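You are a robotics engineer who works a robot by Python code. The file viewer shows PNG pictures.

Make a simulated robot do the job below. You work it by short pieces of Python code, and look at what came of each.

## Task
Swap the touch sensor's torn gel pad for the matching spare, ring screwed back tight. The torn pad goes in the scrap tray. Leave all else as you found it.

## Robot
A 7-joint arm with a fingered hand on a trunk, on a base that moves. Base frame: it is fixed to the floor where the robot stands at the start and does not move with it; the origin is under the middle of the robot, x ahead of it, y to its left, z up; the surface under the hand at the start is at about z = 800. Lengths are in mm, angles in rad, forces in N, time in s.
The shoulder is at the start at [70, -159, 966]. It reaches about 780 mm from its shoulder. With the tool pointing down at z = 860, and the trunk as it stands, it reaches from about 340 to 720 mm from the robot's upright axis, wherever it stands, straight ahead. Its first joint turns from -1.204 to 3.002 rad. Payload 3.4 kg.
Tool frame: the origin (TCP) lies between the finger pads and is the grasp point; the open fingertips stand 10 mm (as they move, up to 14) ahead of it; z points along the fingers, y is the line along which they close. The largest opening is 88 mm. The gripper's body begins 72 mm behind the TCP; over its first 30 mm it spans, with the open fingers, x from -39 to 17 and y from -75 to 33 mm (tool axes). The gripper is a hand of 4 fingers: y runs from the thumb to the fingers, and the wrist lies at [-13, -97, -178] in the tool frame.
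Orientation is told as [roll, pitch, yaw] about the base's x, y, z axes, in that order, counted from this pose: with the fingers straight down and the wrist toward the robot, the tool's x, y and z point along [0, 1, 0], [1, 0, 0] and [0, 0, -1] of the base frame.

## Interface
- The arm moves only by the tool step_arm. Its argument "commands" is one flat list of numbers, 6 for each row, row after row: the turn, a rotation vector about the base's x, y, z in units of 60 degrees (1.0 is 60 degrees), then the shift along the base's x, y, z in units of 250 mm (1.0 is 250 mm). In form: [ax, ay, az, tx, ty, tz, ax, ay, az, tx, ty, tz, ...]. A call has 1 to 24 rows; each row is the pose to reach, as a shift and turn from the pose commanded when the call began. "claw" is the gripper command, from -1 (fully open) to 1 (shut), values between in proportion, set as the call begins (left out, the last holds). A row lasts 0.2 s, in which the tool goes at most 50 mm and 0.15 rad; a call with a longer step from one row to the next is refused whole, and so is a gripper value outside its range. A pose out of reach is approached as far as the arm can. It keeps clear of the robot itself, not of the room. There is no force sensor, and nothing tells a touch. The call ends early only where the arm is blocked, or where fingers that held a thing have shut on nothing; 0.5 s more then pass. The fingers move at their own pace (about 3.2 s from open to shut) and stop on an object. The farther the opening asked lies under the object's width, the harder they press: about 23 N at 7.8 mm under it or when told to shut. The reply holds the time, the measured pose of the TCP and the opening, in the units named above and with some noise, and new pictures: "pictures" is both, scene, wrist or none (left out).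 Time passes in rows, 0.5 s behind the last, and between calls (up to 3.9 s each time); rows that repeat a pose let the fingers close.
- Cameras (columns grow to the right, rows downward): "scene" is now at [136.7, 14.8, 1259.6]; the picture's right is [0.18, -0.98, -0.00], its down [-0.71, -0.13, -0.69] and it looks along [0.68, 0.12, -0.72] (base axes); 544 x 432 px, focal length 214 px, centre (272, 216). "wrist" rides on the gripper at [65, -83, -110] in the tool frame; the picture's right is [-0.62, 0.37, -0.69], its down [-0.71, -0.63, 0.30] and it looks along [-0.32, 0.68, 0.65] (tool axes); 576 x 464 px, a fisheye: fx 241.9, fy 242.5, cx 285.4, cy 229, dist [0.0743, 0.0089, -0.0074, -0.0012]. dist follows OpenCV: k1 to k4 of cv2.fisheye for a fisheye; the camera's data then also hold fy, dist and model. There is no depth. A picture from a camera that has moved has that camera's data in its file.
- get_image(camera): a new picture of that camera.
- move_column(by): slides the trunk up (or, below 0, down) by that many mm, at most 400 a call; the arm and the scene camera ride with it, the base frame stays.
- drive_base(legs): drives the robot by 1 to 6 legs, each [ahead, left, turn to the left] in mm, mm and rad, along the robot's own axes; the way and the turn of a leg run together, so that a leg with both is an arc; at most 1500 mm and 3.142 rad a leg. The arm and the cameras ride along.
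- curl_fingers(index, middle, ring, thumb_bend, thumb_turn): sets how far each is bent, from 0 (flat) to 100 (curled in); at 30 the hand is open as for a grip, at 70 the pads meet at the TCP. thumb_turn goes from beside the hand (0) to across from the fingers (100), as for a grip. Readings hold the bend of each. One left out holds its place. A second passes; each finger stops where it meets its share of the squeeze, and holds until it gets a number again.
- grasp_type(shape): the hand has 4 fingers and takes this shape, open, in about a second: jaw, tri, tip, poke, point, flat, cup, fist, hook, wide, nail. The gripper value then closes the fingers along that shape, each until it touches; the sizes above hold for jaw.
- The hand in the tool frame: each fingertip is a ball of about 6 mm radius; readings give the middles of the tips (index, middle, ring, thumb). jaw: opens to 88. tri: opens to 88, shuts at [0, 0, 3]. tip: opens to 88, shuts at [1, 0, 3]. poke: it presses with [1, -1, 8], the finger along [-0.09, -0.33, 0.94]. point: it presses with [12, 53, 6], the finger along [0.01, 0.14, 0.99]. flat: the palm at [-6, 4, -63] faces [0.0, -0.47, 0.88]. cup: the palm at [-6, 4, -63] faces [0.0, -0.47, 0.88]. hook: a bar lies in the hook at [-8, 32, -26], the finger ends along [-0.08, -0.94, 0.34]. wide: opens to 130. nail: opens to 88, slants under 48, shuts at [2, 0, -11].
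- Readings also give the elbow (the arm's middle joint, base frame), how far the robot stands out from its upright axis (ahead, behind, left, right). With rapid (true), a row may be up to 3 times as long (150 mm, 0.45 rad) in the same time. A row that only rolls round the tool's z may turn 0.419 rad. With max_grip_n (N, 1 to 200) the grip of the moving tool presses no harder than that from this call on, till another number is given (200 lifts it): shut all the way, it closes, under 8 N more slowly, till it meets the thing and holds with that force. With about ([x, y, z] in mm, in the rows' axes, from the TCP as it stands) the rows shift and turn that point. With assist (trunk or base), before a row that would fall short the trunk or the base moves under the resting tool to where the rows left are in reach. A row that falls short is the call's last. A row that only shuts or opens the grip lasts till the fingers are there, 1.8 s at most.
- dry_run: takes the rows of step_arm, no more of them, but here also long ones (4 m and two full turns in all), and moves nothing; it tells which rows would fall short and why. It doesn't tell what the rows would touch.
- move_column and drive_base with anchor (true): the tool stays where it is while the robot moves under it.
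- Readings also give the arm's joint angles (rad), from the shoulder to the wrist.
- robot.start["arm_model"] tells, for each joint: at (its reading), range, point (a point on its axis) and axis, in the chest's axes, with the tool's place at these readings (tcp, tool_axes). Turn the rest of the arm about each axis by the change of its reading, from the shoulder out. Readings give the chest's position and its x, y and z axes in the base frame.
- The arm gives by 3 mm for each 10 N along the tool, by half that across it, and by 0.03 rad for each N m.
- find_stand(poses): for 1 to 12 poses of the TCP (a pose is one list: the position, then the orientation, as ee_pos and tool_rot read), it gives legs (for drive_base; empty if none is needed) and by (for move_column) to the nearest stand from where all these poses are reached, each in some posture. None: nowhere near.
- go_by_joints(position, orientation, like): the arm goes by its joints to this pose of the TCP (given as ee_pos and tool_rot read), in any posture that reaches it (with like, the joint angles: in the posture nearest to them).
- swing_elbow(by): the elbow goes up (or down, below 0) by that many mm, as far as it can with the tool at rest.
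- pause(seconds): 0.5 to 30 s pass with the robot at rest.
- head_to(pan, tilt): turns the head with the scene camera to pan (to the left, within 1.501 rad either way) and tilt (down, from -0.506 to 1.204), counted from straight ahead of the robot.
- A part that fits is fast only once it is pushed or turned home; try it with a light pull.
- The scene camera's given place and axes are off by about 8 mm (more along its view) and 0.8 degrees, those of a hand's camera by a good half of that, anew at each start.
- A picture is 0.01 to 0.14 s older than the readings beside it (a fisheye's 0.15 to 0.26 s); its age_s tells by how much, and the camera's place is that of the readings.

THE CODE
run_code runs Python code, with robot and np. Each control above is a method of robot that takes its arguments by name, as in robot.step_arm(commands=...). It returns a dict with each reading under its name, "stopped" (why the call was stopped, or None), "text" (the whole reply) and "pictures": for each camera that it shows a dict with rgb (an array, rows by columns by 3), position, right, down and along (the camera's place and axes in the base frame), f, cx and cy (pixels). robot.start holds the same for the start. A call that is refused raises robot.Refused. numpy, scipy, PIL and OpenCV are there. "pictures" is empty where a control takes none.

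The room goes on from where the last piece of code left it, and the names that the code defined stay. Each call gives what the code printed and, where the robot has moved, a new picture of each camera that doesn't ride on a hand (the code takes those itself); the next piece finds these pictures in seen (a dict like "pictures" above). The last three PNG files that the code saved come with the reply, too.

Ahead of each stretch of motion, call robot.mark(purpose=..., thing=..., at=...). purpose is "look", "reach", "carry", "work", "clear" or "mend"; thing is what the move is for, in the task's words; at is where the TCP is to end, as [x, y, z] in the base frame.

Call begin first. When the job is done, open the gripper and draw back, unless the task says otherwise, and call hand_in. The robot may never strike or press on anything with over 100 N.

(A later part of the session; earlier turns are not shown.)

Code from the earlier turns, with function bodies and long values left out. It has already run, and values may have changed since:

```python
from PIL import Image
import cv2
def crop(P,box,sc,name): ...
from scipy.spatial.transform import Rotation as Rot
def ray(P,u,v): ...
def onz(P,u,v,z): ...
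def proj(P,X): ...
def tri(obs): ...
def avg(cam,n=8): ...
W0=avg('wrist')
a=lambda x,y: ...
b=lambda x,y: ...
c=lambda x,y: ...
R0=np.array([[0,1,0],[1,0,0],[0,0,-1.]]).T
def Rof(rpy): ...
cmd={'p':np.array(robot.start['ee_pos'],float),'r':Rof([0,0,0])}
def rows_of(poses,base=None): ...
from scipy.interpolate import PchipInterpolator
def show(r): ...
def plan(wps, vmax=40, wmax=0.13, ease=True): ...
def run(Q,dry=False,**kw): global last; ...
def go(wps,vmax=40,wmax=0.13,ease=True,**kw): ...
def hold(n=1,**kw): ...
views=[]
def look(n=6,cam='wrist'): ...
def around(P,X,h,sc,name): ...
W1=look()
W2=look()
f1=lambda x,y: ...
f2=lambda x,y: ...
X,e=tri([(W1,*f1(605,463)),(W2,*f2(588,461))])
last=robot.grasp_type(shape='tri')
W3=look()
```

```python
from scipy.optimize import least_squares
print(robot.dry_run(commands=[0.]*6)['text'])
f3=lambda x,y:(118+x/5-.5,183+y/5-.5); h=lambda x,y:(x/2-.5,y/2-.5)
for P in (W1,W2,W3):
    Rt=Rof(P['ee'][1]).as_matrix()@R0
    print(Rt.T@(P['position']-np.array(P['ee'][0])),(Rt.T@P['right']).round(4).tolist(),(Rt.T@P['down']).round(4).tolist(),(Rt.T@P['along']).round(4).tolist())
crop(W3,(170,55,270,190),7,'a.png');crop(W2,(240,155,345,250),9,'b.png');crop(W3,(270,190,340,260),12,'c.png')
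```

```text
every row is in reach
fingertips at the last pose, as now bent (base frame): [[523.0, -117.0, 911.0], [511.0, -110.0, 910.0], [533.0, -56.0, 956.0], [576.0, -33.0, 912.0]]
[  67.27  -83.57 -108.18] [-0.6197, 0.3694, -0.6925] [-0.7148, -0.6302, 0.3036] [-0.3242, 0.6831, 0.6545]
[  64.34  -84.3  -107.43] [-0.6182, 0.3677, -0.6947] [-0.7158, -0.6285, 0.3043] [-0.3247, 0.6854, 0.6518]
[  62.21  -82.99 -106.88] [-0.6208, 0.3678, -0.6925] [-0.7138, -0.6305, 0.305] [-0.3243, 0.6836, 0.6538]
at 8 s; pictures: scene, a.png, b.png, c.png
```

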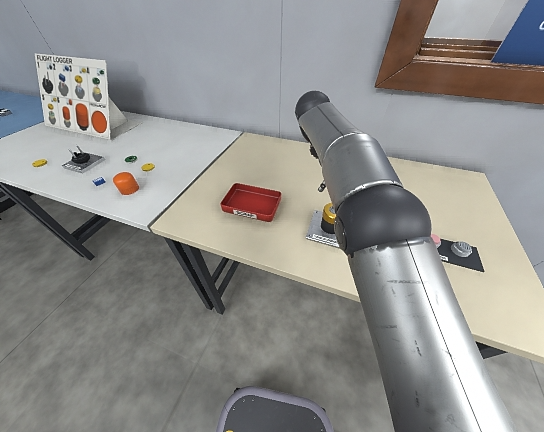

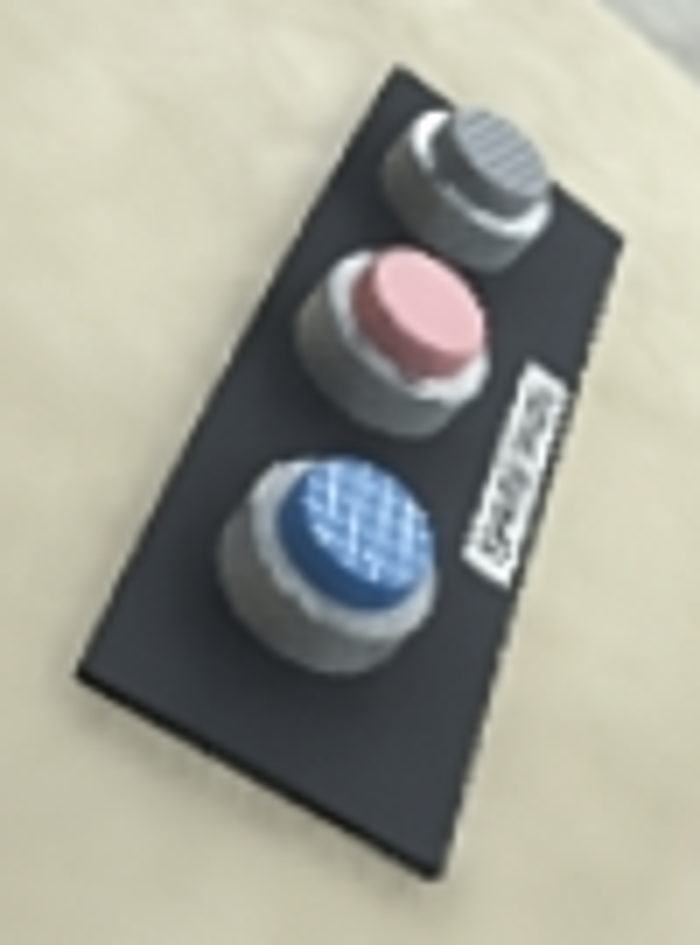

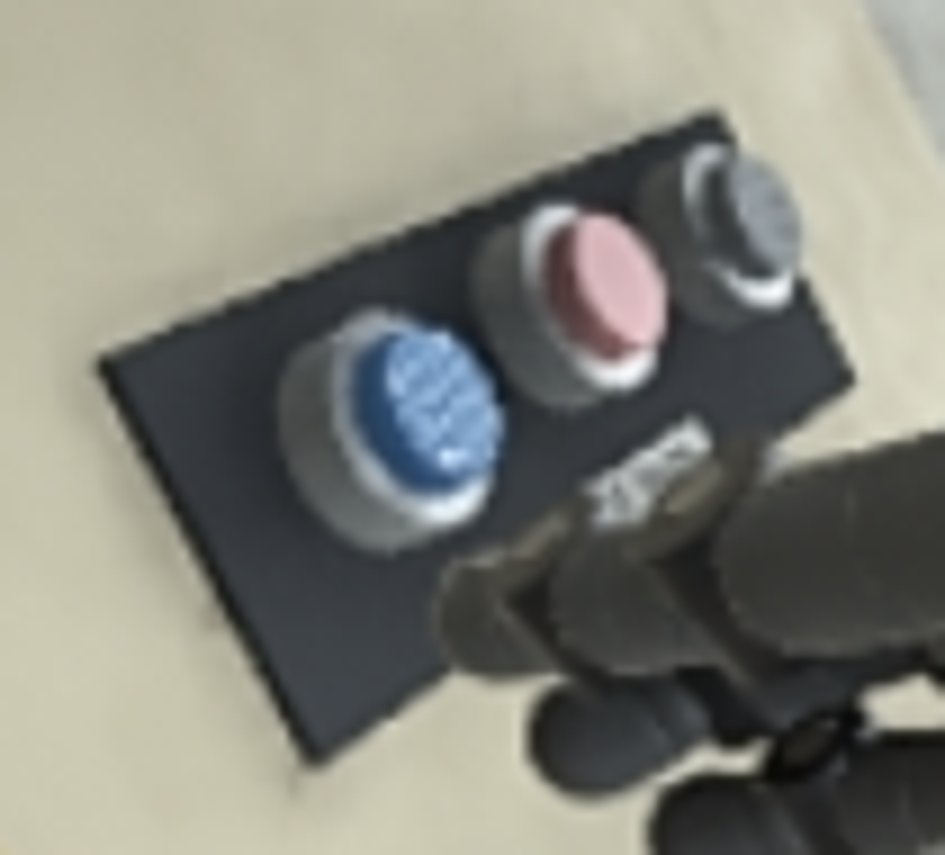

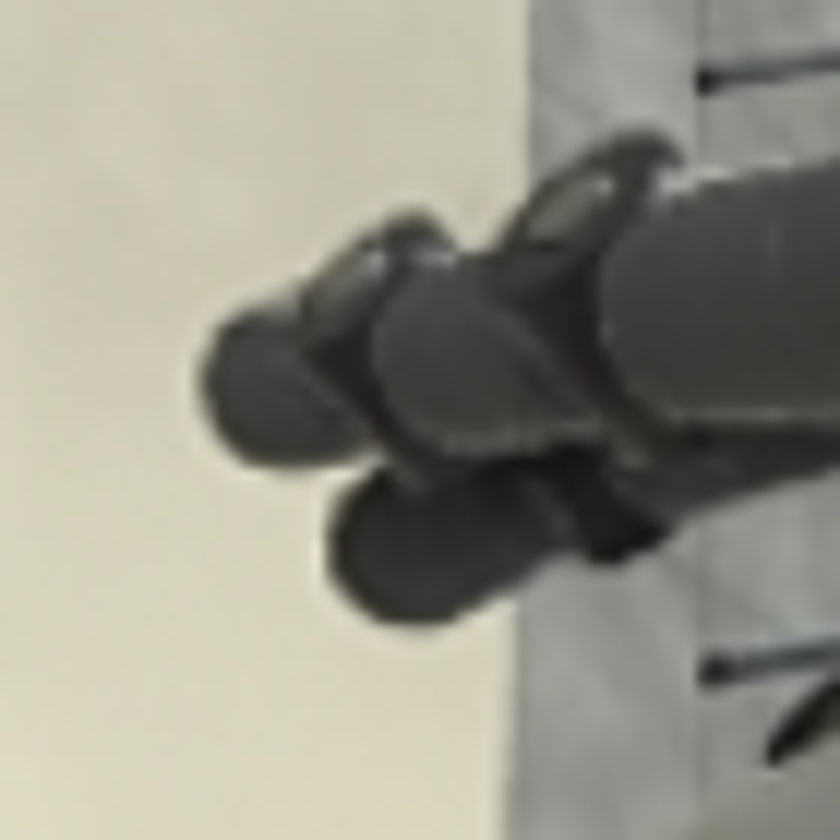

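```python
ga=lambda x,y:(170+x/7-.5,55+y/7-.5); gb=lambda x,y:(240+x/9-.5,155+y/9-.5); gc=lambda x,y:(270+x/12-.5,190+y/12-.5)
W0['ee']=(robot.start['ee_pos'],robot.start['tool_rot'])
obs={
'sa':[(W0,c(323,147)),(W1,f1(281,254)),(W2,f2(128,440)),(W3,f3(144,720))],
'sb':[(W2,f2(489,247)),(W3,f3(272,234))],
'sc':[(W0,c(330,597)),(W1,f1(571,817)),(W2,f2(690,590))],
'sd':[(W0,c(138,366)),(W1,f1(146,703)),(W2,f2(388,850))],
'pad':[(W1,f1(605,463)),(W2,f2(588,461)),(W3,f3(596,478))],
'grom':[(W1,f1(496,209)),(W2,f2(236,193)),(W3,h(240,527))],
'm1':[(W0,c(647,508)),(W1,f1(927,466)),(W2,gb(100,362)),(W3,ga(76,675))],
'm2':[(W0,c(547,681)),(W2,gb(315,772)),(W3,ga(440,880))],
'm3':[(W0,c(846,1007)),(W2,gb(858,380)),(W3,ga(625,238))],
'm4':[(W2,gb(718,108)),(W3,ga(397,62))],
'blue':[(W2,gb(442,403)),(W3,ga(365,520))],
'pink':[(W2,gb(620,282)),(W3,ga(430,300))],
'grey':[(W2,gb(762,210)),(W3,ga(500,153))],
}
tipobs=[([5.8,49.4,2.2],gc(282,385)),([-6.9,49.8,3.0],gc(410,545)),([-9.2,50.1,3.0],gb(590,737)),([-23,49.8,.2],gb(712,832))]
CP=np.array([65,-83,-110.]); CR=np.array([[-0.6200,0.3690,-0.6924],[-0.7148,-0.6296,0.3045],[-0.3236,0.6836,0.6541]]).T
def camR(P): return np.stack([P['right'],P['down'],P['along']],1)
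def corr(P,m=None,use_ee=False):
    m=MOUNT if m is None else m
    if use_ee:
        Rt=Rof(P['ee'][1]).as_matrix()@R0; R=Rt@CR; p=np.array(P['ee'][0])+Rt@CP
    else: R=camR(P);p=P['position']
    Q=dict(P);R2=R@Rot.from_rotvec(m[3:6]).as_matrix()
    Q['position']=p+R@m[:3];Q['right'],Q['down'],Q['along']=R2.T;return Q
WT=dict(W3);WT['position']=CP;WT['right'],WT['down'],WT['along']=CR.T
names=list(obs)
def res(x,use_ee,usetips):
    m=x[:6];r=list(m[:3]/4)+list(m[3:]/0.008)
    for i,n in enumerate(names):
        for P,uv in obs[n]: r+=list((proj(corr(P,m,use_ee),x[6+3*i:9+3*i])[0]-uv)/0.4)
    if usetips:
        for X,uv in tipobs: r+=list((proj(corr(WT,m),X)[0]-uv)/0.8)
    return np.array(r)
x0=np.r_[np.zeros(6),np.concatenate([tri([(P,*uv) for P,uv in obs[n]])[0] for n in names])]
sol={}
for ue in (0,1):
  for ut in (0,1):
    o=least_squares(res,x0,args=(ue,ut),x_scale='jac');sol[ue,ut]=o.x
    print(ue,ut,o.cost,o.x[:3],np.degrees(o.x[3:6]))
    print({n:o.x[6+3*i:9+3*i].round(1).tolist() for i,n in enumerate(names)})
    print([ (proj(corr(WT,o.x[:6]),X)[0]-uv).round(1).tolist() for X,uv in tipobs])
```

```text
0 0 31.724938888140173 [ 1.49  0.93 -4.1 ] [ 0.32 -0.71 -1.06]
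{'sa': [598.7, -35.5, 803.5], 'sb': [583.2, -125.2, 805.2], 'sc': [491.0, -111.2, 802.2], 'sd': [507.4, -19.5, 803.1], 'pad': [550.0, -73.6, 870.8], 'grom': [625.5, -86.9, 797.2], 'm1': [586.1, -222.6, 798.3], 'm2': [513.4, -210.3, 797.4], 'm3': [475.5, -426.6, 799.8], 'm4': [546.4, -446.0, 796.5], 'blue': [546.8, -263.7, 818.5], 'pink': [539.3, -331.7, 818.4], 'grey': [528.9, -389.9, 822.1]}
[[3.8, -1.2], [2.1, -2.6], [2.5, -2.2], [1.2, -1.3]]
0 1 37.377702767446 [ 3.44 -0.21 -6.02] [ 0.32 -0.74 -1.15]
{'sa': [598.8, -35.5, 806.2], 'sb': [583.4, -125.4, 807.8], 'sc': [491.1, -111.3, 805.0], 'sd': [507.4, -19.5, 805.9], 'pad': [550.2, -73.7, 873.6], 'grom': [625.7, -87.0, 799.8], 'm1': [586.4, -222.6, 801.1], 'm2': [513.7, -210.4, 800.3], 'm3': [476.1, -426.9, 802.5], 'm4': [547.0, -446.0, 799.2], 'blue': [547.2, -263.8, 821.3], 'pink': [539.7, -331.7, 821.1], 'grey': [529.4, -389.9, 824.8]}
[[1.3, 0.4], [-0.4, -1.2], [-0.0, -0.9], [-1.4, -0.0]]
1 0 10.278012948287097 [-0.66 -1.34 -0.71] [-0.25 -0.12 -0.55]
{'sa': [600.0, -39.9, 805.0], 'sb': [583.2, -129.0, 806.3], 'sc': [491.8, -113.7, 803.3], 'sd': [509.5, -22.7, 803.7], 'pad': [551.0, -77.2, 871.4], 'grom': [625.9, -91.5, 798.8], 'm1': [584.7, -225.6, 800.3], 'm2': [512.6, -212.3, 799.4], 'm3': [471.6, -427.1, 802.0], 'm4': [541.3, -449.7, 797.2], 'blue': [544.7, -266.9, 819.4], 'pink': [536.0, -335.0, 819.2], 'grey': [524.6, -393.5, 822.7]}
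[[4.2, -0.9], [2.7, -2.3], [3.1, -1.9], [2.0, -0.9]]
1 1 14.102106585595 [ 1.54 -2.44 -2.65] [-0.27 -0.11 -0.57]
{'sa': [600.0, -39.9, 808.2], 'sb': [583.2, -129.0, 809.6], 'sc': [491.8, -113.7, 806.6], 'sd': [509.6, -22.8, 806.9], 'pad': [551.0, -77.3, 874.6], 'grom': [625.8, -91.5, 802.1], 'm1': [584.7, -225.5, 803.7], 'm2': [512.7, -212.2, 802.7], 'm3': [471.7, -426.9, 805.3], 'm4': [541.4, -449.1, 800.6], 'blue': [544.8, -266.7, 822.8], 'pink': [536.1, -334.6, 822.5], 'grey': [524.8, -393.0, 826.0]}
[[1.2, 0.6], [-0.4, -1.0], [0.1, -0.6], [-1.0, 0.2]]
at 8 s; pictures: none, as the robot has not moved
```

```python
MOUNT=sol[1,1][:6]
def C(P): return corr(P,MOUNT,True)
def circ(c,r,z,n=90):
    t=np.linspace(0,2*np.pi,n);return np.stack([c[0]+r*np.cos(t),c[1]+r*np.sin(t),np.full(n,z)],1)
def overlay(P,X,hh,sc,circs,name,pts=()):
    u,v=proj(P,X)[0].round().astype(int);box=(u-hh,v-hh,u+hh,v+hh)
    im=np.array(Image.fromarray(P['rgb']).crop(box).resize((2*hh*sc,2*hh*sc),Image.BICUBIC))
    cols=[(255,0,0),(0,255,0),(0,128,255),(255,0,255),(0,255,255),(255,255,255)]
    for k,cc in enumerate(circs):
        q=(proj(P,circ(*cc))+.5-np.array(box[:2]))*sc
        for p in q: cv2.circle(im,(int(round(p[0])),int(round(p[1]))),1,cols[k%6],-1)
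    for X in pts:
        p=(proj(P,X)[0]+.5-np.array(box[:2]))*sc;cv2.drawMarker(im,(int(p[0]),int(p[1])),(255,0,0),cv2.MARKER_CROSS,14,1)
    Image.fromarray(im).save(name);print(name,'box',[int(x) for x in box],'scale',sc)
SC=np.array([551,-77.3])
cs=[(SC,12.5,874.5),(SC,14.5,870),(SC,28.5,868),(SC,28.5,848),(SC,27,806)]
for P,n in ((W1,'a.png'),(W2,'b.png'),(W3,'c.png')): overlay(C(P),[*SC,845],55,9,cs,n)
```

```text
a.png box [166, 216, 276, 326] scale 9
b.png box [156, 225, 266, 335] scale 9
c.png box [162, 228, 272, 338] scale 9
at 8 s; pictures: a.png, b.png, c.png
```

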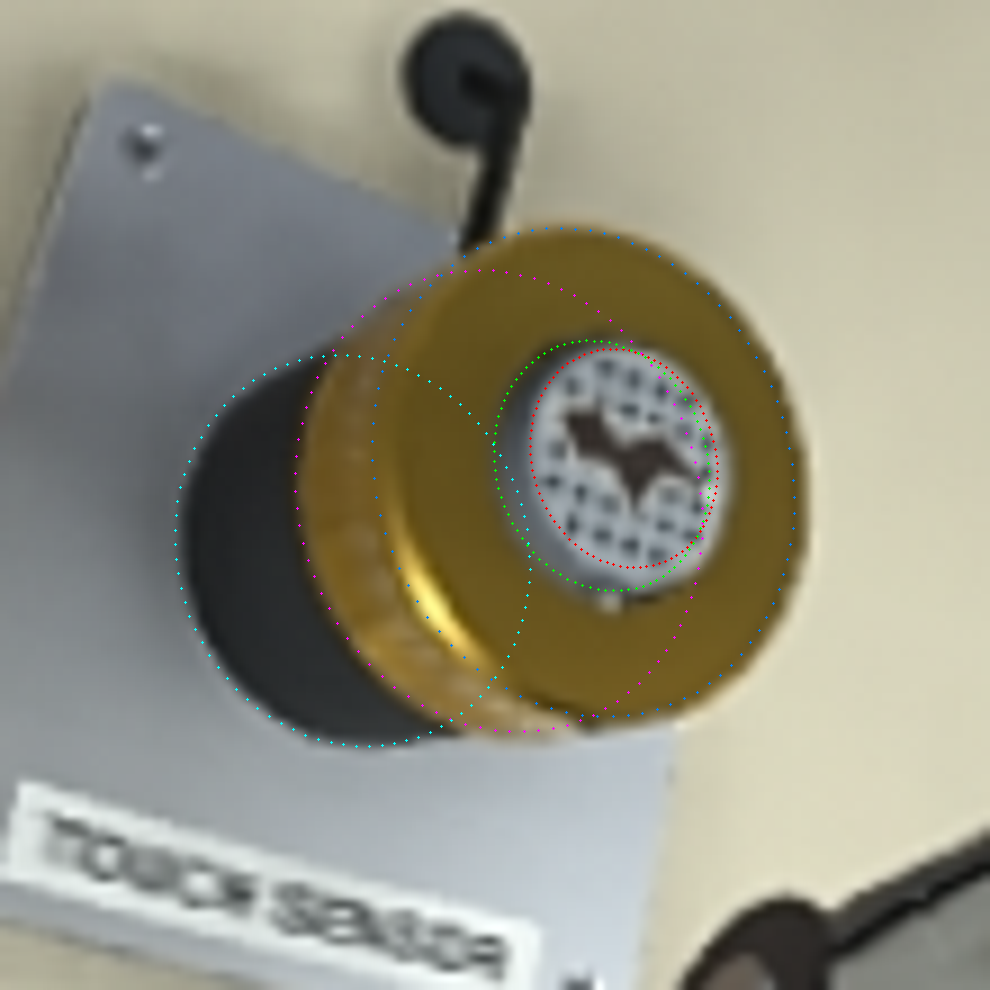

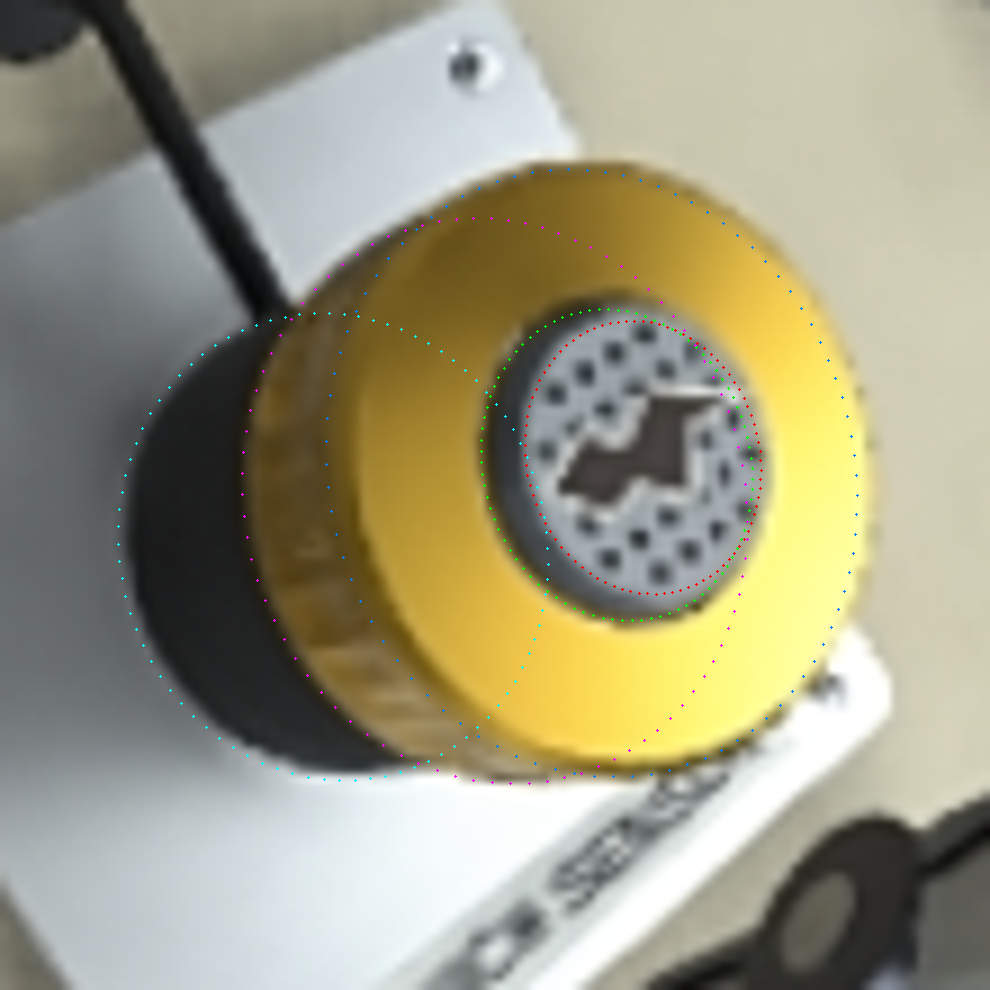

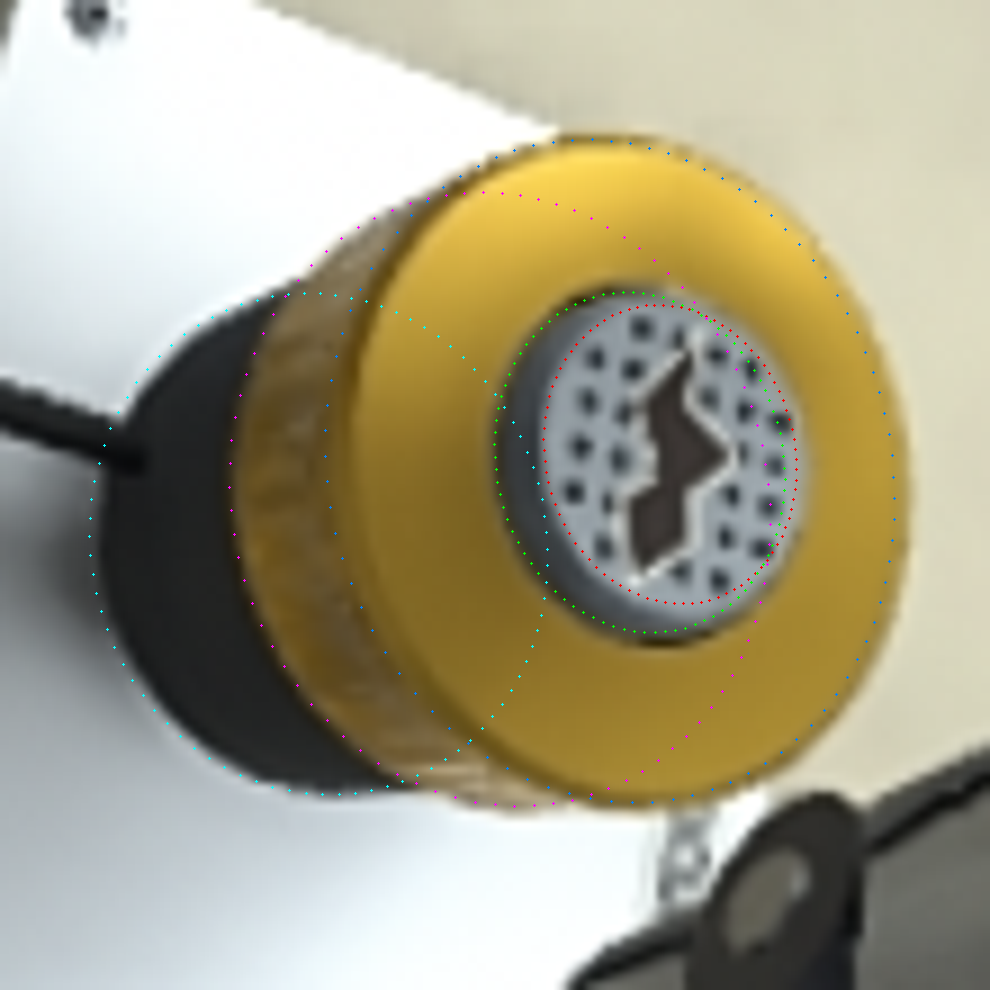

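```python
import re,ast
def dry_pose(rows):
    t=robot.dry_run(commands=rows)['text'];T=np.array(ast.literal_eval(t[t.rfind(': [[')+2:]));L=np.array(last['fingertips'])
    def f(x): return ((Rof([0,0,x[3]]).as_matrix()@R0@L.T).T+x[:3]-T).ravel()
    return least_squares(f,np.r_[T.mean(0),cmd['yaw']]).x,t.split('\n')[0]
for tgt in ([551,-77.3,865,-2.0],[551.3,-77.6,865.4,-1.7],[551.6,-77,865.7,-1.0],[551,-77.3,865,-2.2]):
    print(tgt,dry_pose(rows_of([(tgt[:3],Rof([0,0,tgt[3]]))])))
print(robot.dry_run(commands=[0.]*6).keys())
print(last['text'])
```

```text
[551, -77.3, 865, -2.0] (array([549.39, -76.18, 868.17,  -1.95]), 'every row is in reach')
[551.3, -77.6, 865.4, -1.7] (array([549.63, -76.61, 868.17,  -1.65]), 'every row is in reach')
[551.6, -77, 865.7, -1.0] (array([549.89, -75.69, 869.17,  -0.95]), 'every row is in reach')
[551, -77.3, 865, -2.2] (array([549.54, -75.86, 868.17,  -2.14]), 'every row is in reach')
dict_keys(['stopped', 'text', 'every row is in reach', 'fingertips at the last pose, as now bent (base frame)', 'pictures'])
t: 8.1
ee_pos: [547.3, -73.5, 913.3]
tool_rot: [-0.002, 0.003, -2.206]
width: 86.4
shape: tri
bend: [31.0, 30.0, 92.0, 30.0, 97.0]
fingertips: [[5.8, 49.4, 2.2], [-6.9, 49.8, 3.0], [-21.4, -6.1, -42.6], [0.4, -49.6, 1.1]]
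joint angles: [2.124, -0.311, 0.038, 0.592, 2.855, 2.009, -0.738]
elbow: [310.0, -71.6, 1082.6]
trunk travel left (down, up): [-589.0, 251.0]
robot x, y, heading: [-0.2, -0.8, -0.004]
stands out: [679.0, 225.0, 226.0, 226.0]
chest position: [1.4, -1.3, 965.0]
chest axes: [[1.0, 0.0, -0.001], [0.0, 1.0, 0.0004], [0.001, -0.0004, 1.0]]
head pan, tilt: [0.176, 0.808]
at 8 s; pictures: scene
```

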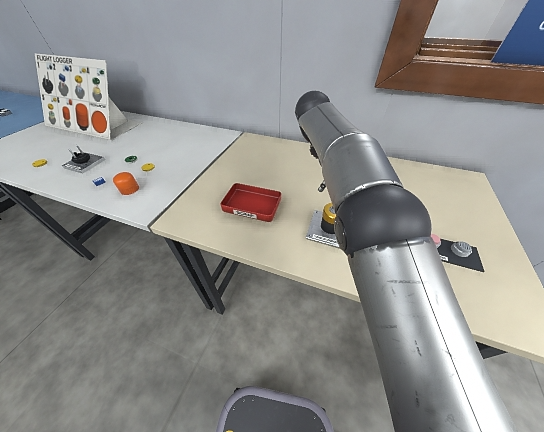

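```python
def setcmd(p,yaw): cmd['p']=np.array(p,float);cmd['yaw']=float(yaw);cmd['r']=Rof([0,0,yaw])
setcmd([546.8,-73.7,913.2],-2.203)
robot.mark(purpose='reach',thing='ring of the touch sensor',at=[551,-77.3,865])
go([[551,-77.3,890,-2.02],[551,-77.3,865,-2.0]],vmax=18,claw=-0.7)
W4=look()
overlay(C(W4),[*SC,855],80,6,[(SC,12.5,874.5),(SC,28.5,870),(SC,28.5,849)],'a.png')
```

```text
{'stopped': None, 't': 9.5, 'ee_pos': [550.9, -75.7, 864.4], 'tool_rot': [0.001, 0.005, -2.003], 'width': 76.2, 'bend': [35.0, 36.0, 95.0, 36.0, 98.0], 'fingertips': [[6.8, 44.5, 3.7], [-7.0, 42.7, 2.8], [-21.3, -5.2, -45.9], [0.2, -44.4, 2.1]], 'joint angles': [2.176, -0.244, 0.253, 0.866, 2.625, 1.761, -0.754]}
a.png box [186, 195, 346, 355] scale 6
at 9 s; pictures: scene, a.png
```

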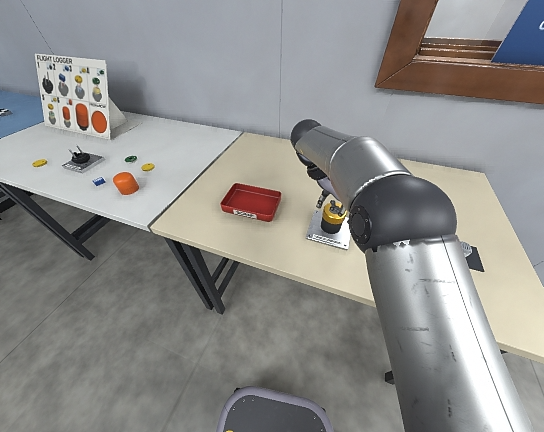

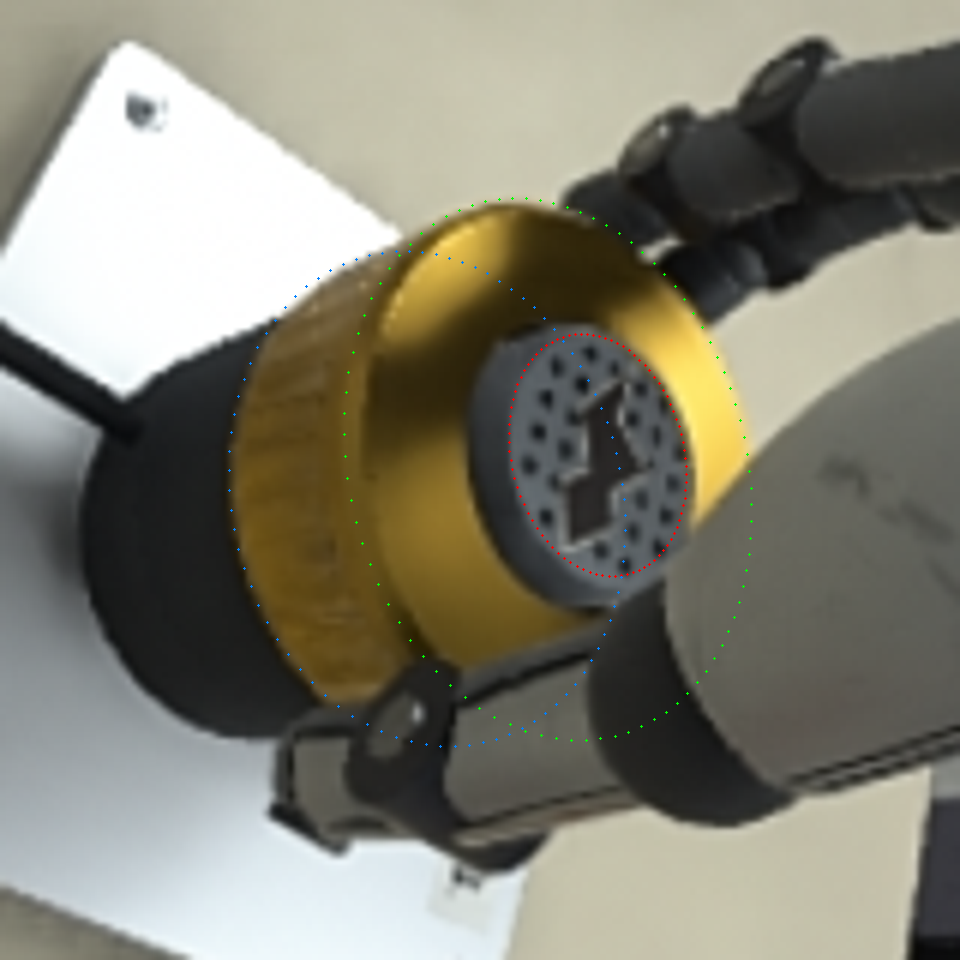

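```python
setcmd([551,-76.1,864.5],-2.0)
r=run(np.array([[551,-77.3,864.5,-2.0]]*3),claw=1)
W5=look()
overlay(C(W5),[*SC,855],80,6,[(SC,12.5,874.5),(SC,28.5,870),(SC,28.5,849)],'a.png')
go([[551,-77.3,865.5,0.5]],wmax=0.145,dry=True)
```

```text
{'stopped': None, 't': 10.8, 'ee_pos': [549.8, -77.1, 863.3], 'tool_rot': [0.003, 0.005, -2.003], 'width': 56.0, 'bend': [46.0, 46.0, 95.0, 43.0, 99.0], 'fingertips': [[7.7, 31.3, 3.9], [-7.2, 31.9, 2.9], [-21.3, -5.2, -45.9], [0.5, -36.7, 2.5]], 'joint angles': [2.18, -0.243, 0.253, 0.871, 2.625, 1.758, -0.754]}
a.png box [185, 196, 345, 356] scale 6
every row is in reach
fingertips at the last pose, as now bent (base frame): [[575.0, -57.0, 862.0], [582.0, -69.0, 863.0], [555.0, -100.0, 912.0], [518.0, -96.0, 864.0]]
at 11 s; pictures: scene, a.png
```

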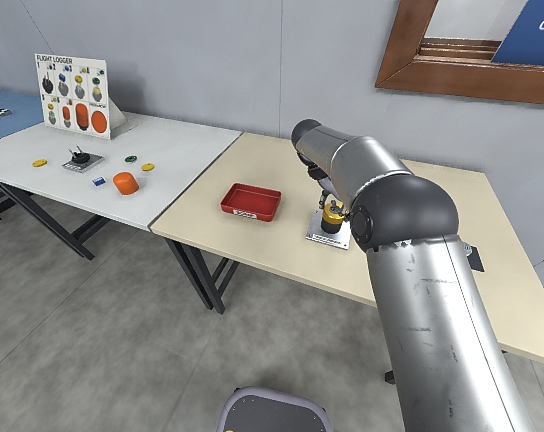

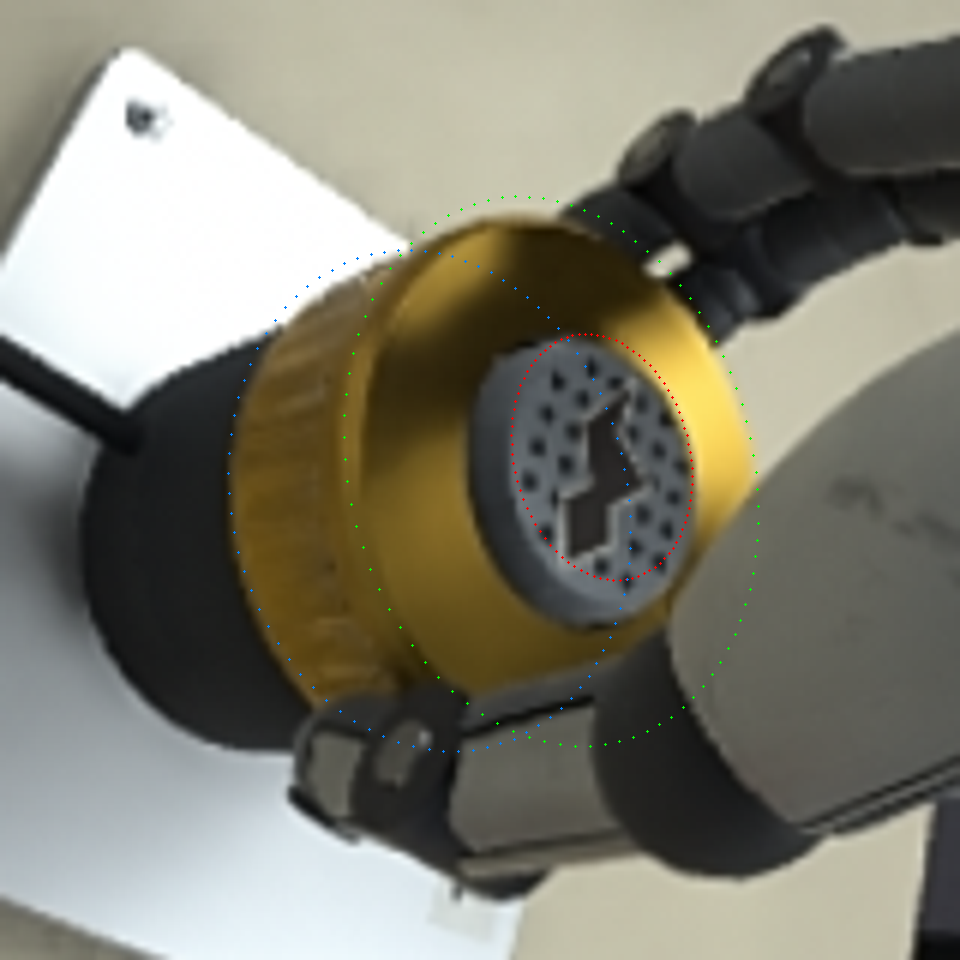

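```python
print(W5['position']-W4['position'],C(W5)['position']-C(W4)['position'])
def tool2base(v,yaw): return Rof([0,0,yaw]).as_matrix()@R0@np.array(v,float)
def twist(yaw1,dz=0,off=(0,0),wmax=0.145,ctr=None,**kw):
    y0=cmd['yaw'];c0=cmd['p']+tool2base([off[0],off[1],0],y0)
    c1=c0.copy() if ctr is None else np.r_[ctr,c0[2]]
    n=int(np.ceil(abs(yaw1-y0)/wmax))+1;w=np.ones(n);w[0]=w[-1]=.5;t=np.cumsum(w)/w.sum()
    Q=[np.r_[c0+(c1-c0)*s+[0,0,dz*s]-tool2base([off[0],off[1],0],y0+(yaw1-y0)*s),y0+(yaw1-y0)*s] for s in t]
    return run(np.array(Q),**kw)
robot.mark(purpose='work',thing='unscrew the ring',at=[553,-75,865.5])
twist(0.5,dz=1.0,off=(0,-1.2))
print(cmd['p'])
W6=look()
overlay(C(W6),[*SC,855],80,6,[(SC,12.5,874.5),(SC,28.5,870),(SC,28.5,849)],'a.png')
```

```text
[ 0.5 -0.4  1.1] [-1.31 -1.31 -0.97]
{'stopped': None, 't': 15.3, 'ee_pos': [552.8, -75.2, 865.5], 'tool_rot': [-0.002, 0.004, 0.499], 'width': 45.5, 'bend': [48.0, 49.0, 100.0, 51.0, 99.0], 'fingertips': [[7.5, 29.8, 4.1], [-7.4, 30.5, 3.1], [-20.5, -3.2, -56.1], [1.7, -33.1, 3.1]], 'joint angles': [2.365, 0.637, 0.766, 1.751, 1.895, 0.644, -2.723]}
[552.55 -75.63 865.5 ]
a.png box [184, 202, 344, 362] scale 6
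at 15 s; pictures: scene, a.png
```

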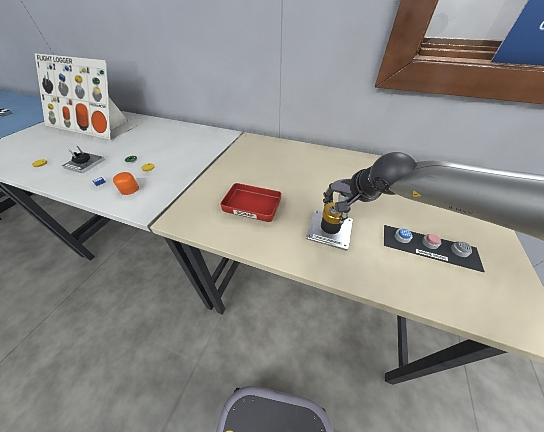

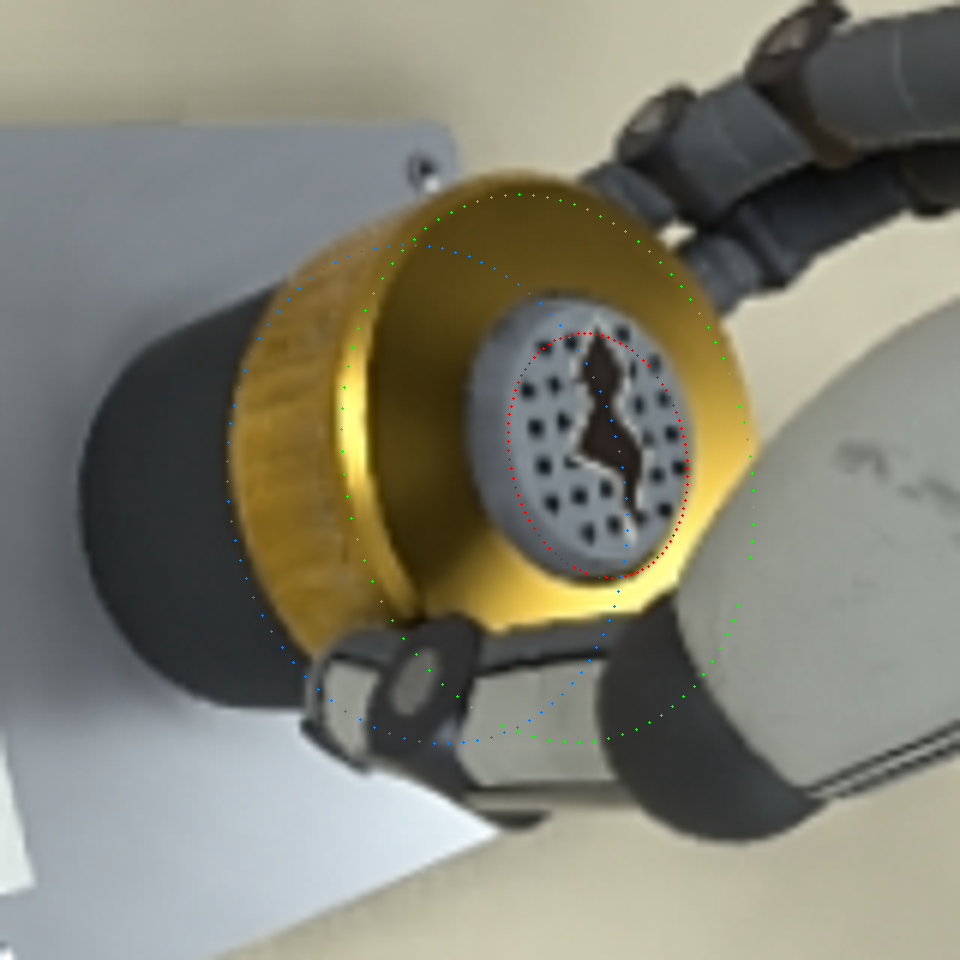

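```python
def sample(P,X):
    sh=X.shape[:-1];q=proj(P,X.reshape(-1,3)).reshape(*sh,2).astype(np.float32)
    return cv2.remap(P['rgb'],q[...,0],q[...,1],cv2.INTER_CUBIC)
def rect(P,c,z,half=20,sc=10,rad=()):
    g=(np.arange(2*half*sc)+.5)/sc-half
    X=np.stack([np.repeat((c[0]-g)[:,None],len(g),1),np.repeat((c[1]-g)[None,:],len(g),0),np.full((len(g),len(g)),z)],-1)
    im=sample(P,X).copy();m=half*sc
    cv2.drawMarker(im,(m,m),(255,0,0),cv2.MARKER_CROSS,16,1)
    for r_ in rad: cv2.circle(im,(m,m),int(r_*sc),(255,0,0),1)
    return im
ims=[rect(C(P),SC,874.5,rad=[14]) for P in (W1,W2,W3,W4,W5,W6)]
Image.fromarray(np.vstack([np.hstack(ims[:3]),np.hstack(ims[3:])])).save('a.png')
def side(Ps,box,sc,name):
    Image.fromarray(np.hstack([np.array(Image.fromarray(P['rgb']).crop(box).resize(((box[2]-box[0])*sc,(box[3]-box[1])*sc),Image.BICUBIC)) for P in Ps])).save(name)
side([W5,W6],(195,220,275,330),8,'b.png')
```

```text
at 15 s; pictures: a.png, b.png
```

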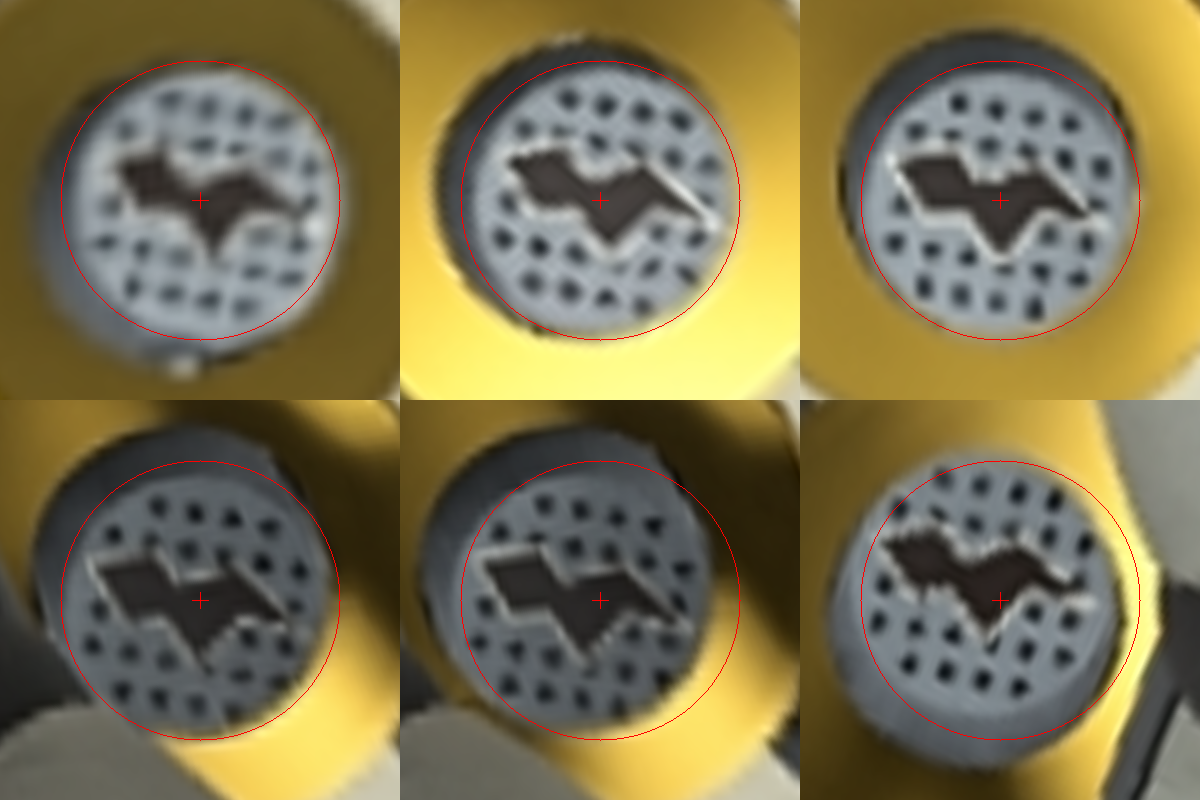

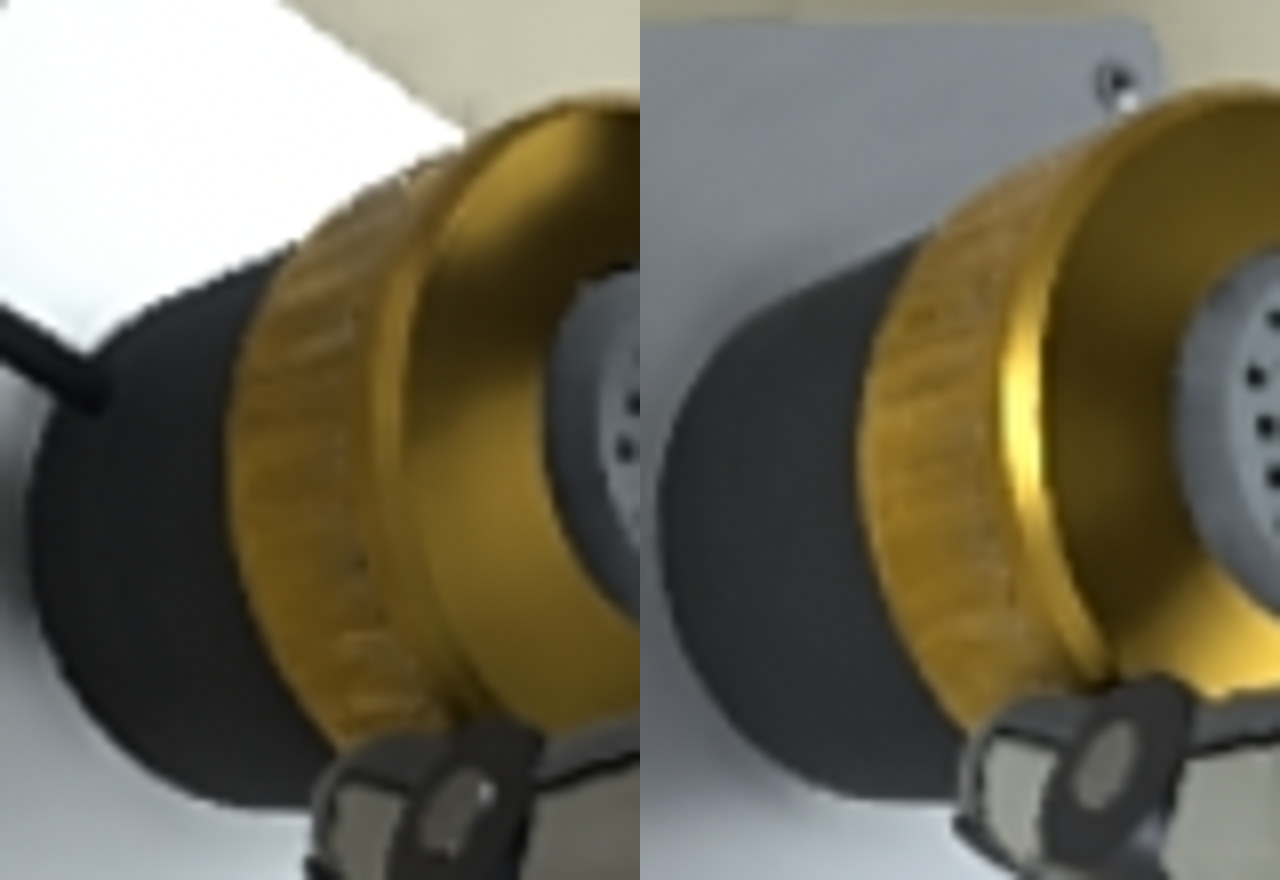

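```python
p=cmd['p'];run(np.array([[p[0],p[1],p[2]+4,0.5]]))
W7=look()
side([W6,W7],(185,205,325,335),5,'b.png')
```

```text
{'stopped': None, 't': 15.9, 'ee_pos': [553.0, -75.1, 866.0], 'tool_rot': [0.0, 0.007, 0.499], 'width': 45.5, 'bend': [48.0, 49.0, 100.0, 51.0, 99.0], 'fingertips': [[7.5, 29.8, 4.1], [-7.4, 30.5, 3.1], [-20.5, -3.2, -56.1], [0.8, -33.8, 2.5]], 'joint angles': [2.363, 0.637, 0.77, 1.745, 1.901, 0.651, -2.728]}
at 16 s; pictures: scene, b.png
```

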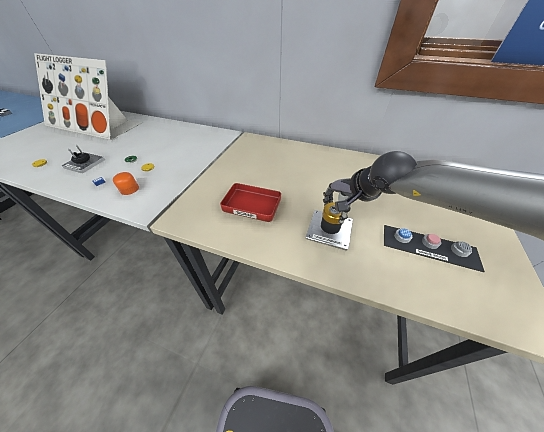

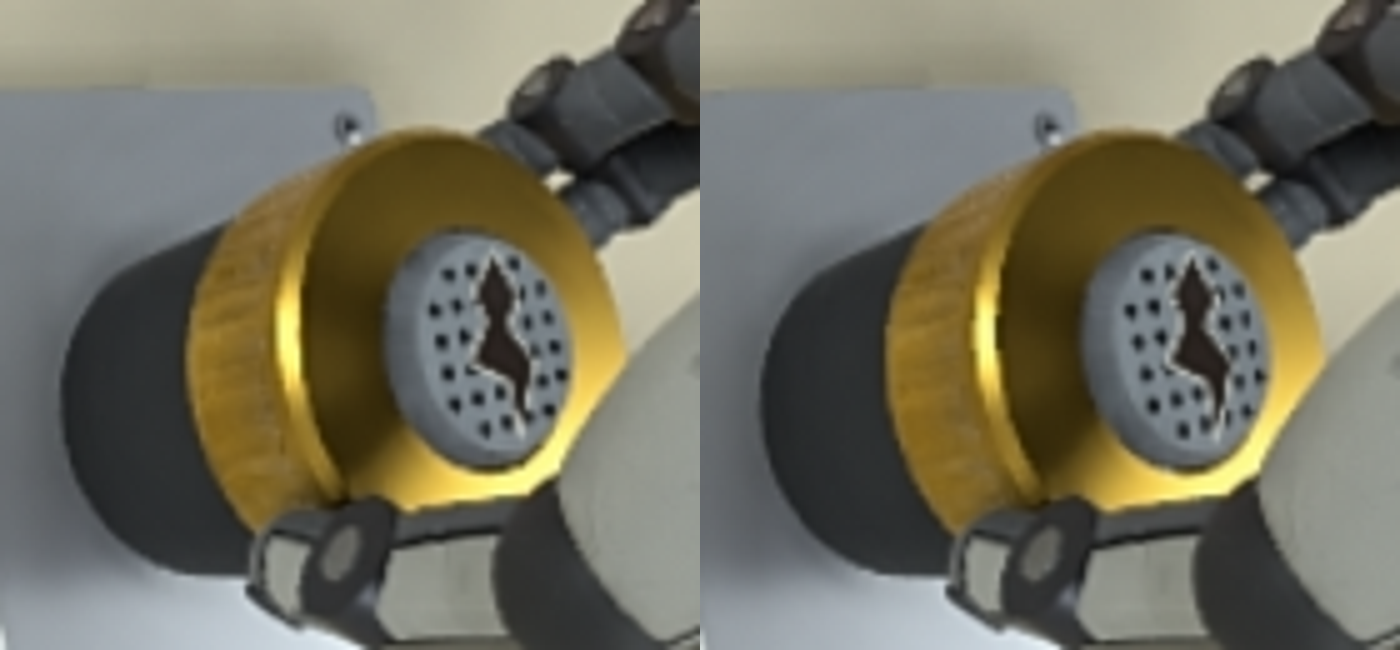

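```python
SC=np.array([551.3,-76.5]);OFF=(0,-1.2)
def tcp_for(c,z,yaw,off=OFF): return np.r_[np.r_[c,z]-tool2base([off[0],off[1],0],yaw),yaw]
robot.mark(purpose='work',thing='unscrew the ring',at=[552.4,-76,867])
run(np.array([tcp_for(SC,866,0.5)]*3),claw=-0.65)
W8=look()
assert last['width']>62
twist(-2.1,off=OFF)
W9=look()
hold(1,claw=1)
W10=look()
side([W4,W9,W10],(185,205,325,335),4,'b.png')
```

```text
{'stopped': None, 't': 17.1, 'ee_pos': [551.9, -77.4, 866.5], 'tool_rot': [0.001, 0.003, 0.494], 'width': 75.1, 'bend': [36.0, 37.0, 97.0, 36.0, 98.0], 'fingertips': [[6.5, 41.7, 3.8], [-8.1, 41.6, 3.6], [-21.1, -5.7, -49.3], [-0.4, -44.0, 3.1]], 'joint angles': [2.365, 0.641, 0.768, 1.749, 1.897, 0.651, -2.723]}
{'stopped': None, 't': 21.6, 'ee_pos': [550.8, -78.1, 866.6], 'tool_rot': [0.002, 0.002, -2.104], 'width': 74.3, 'bend': [36.0, 37.0, 95.0, 37.0, 98.0], 'fingertips': [[6.5, 41.7, 3.8], [-8.1, 41.6, 3.6], [-20.5, -5.8, -47.4], [0.1, -42.6, 3.5]], 'joint angles': [2.108, -0.168, 0.415, 0.787, 2.491, 1.871, -0.628]}
{'stopped': None, 't': 24.3, 'ee_pos': [550.7, -77.7, 866.3], 'tool_rot': [0.0, 0.002, -2.102], 'width': 48.5, 'bend': [49.0, 49.0, 99.0, 48.0, 99.0], 'fingertips': [[7.6, 29.1, 3.5], [-7.3, 28.8, 2.9], [-20.9, -6.2, -52.0], [0.8, -34.2, 2.9]], 'joint angles': [2.11, -0.168, 0.417, 0.791, 2.491, 1.869, -0.628]}
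at 24 s; pictures: scene, b.png
```

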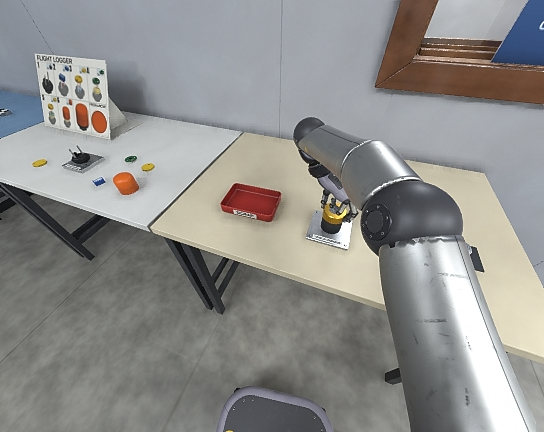

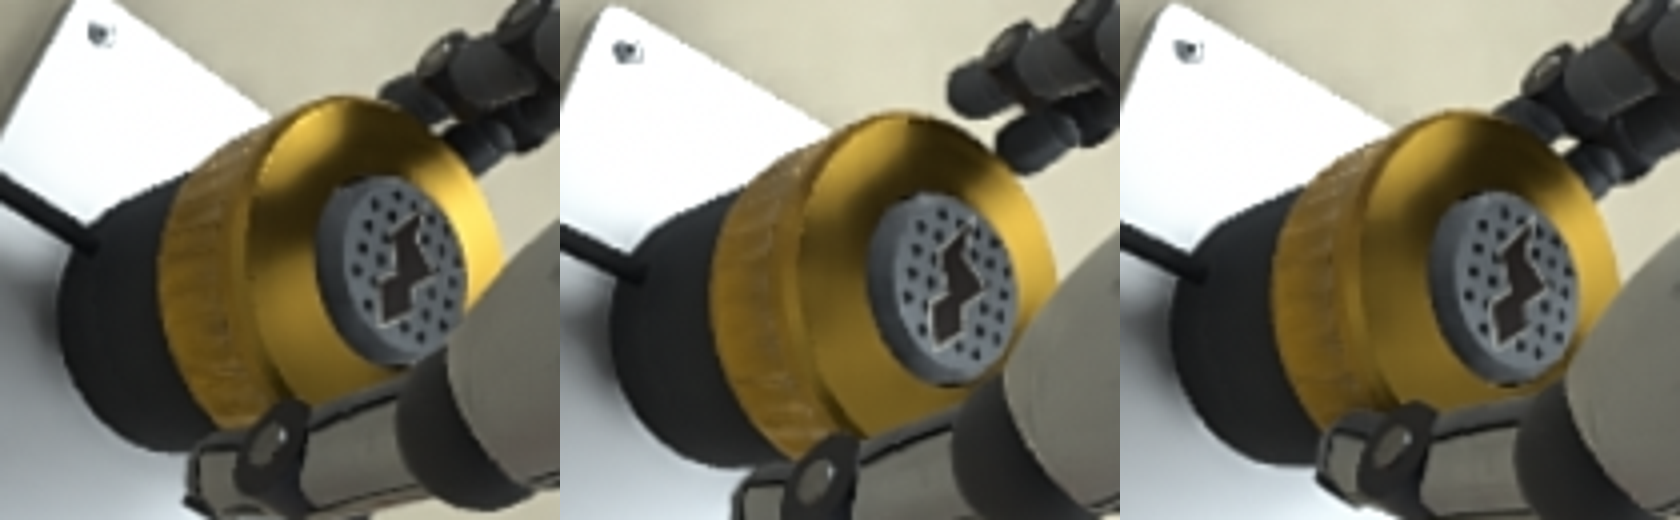

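```python
ims=[rect(C(P),SC,874.5,half=52,sc=7) for P in (W4,W9)]
Image.fromarray(np.hstack(ims)).save('a.png')
def gray(i): return cv2.cvtColor(i,cv2.COLOR_RGB2GRAY).astype(np.float32)
def align(A,B,sc=7,half=52,r=9):
    m=half*sc;t=gray(A)[m-r*sc:m+r*sc,m-r*sc:m+r*sc];R_=cv2.matchTemplate(gray(B),t,cv2.TM_CCOEFF_NORMED);_,v,_,l=cv2.minMaxLoc(R_)
    d=np.array(l)-(m-r*sc);return np.roll(B,(-d[1],-d[0]),(0,1)),d/sc,v
B,d,v=align(*ims);print(d,v)
A=ims[0];mask=((np.indices(A.shape[:2])//52).sum(0)%2).astype(bool)
Image.fromarray(np.hstack([np.where(mask[...,None],A,B),np.clip(128+2*(A.astype(int)-B),0,255).astype(np.uint8)])).save('b.png')
def unwrap(P,c,z0=846,z1=874,r=28.4,a0=None,span=1.1):
    if a0 is None: d=P['position'][:2]-c;a0=np.arctan2(d[1],d[0])
    A_,Z=np.meshgrid(np.linspace(a0-span,a0+span,900),np.linspace(z1,z0,250))
    return sample(P,np.stack([c[0]+r*np.cos(A_),c[1]+r*np.sin(A_),Z],-1))
Image.fromarray(np.vstack([unwrap(C(P),SC) for P in (W4,W5,W6,W9)])).save('c.png')
```

```text
[-0.29  0.29] 0.9258618950843811
at 24 s; pictures: a.png, b.png, c.png
```

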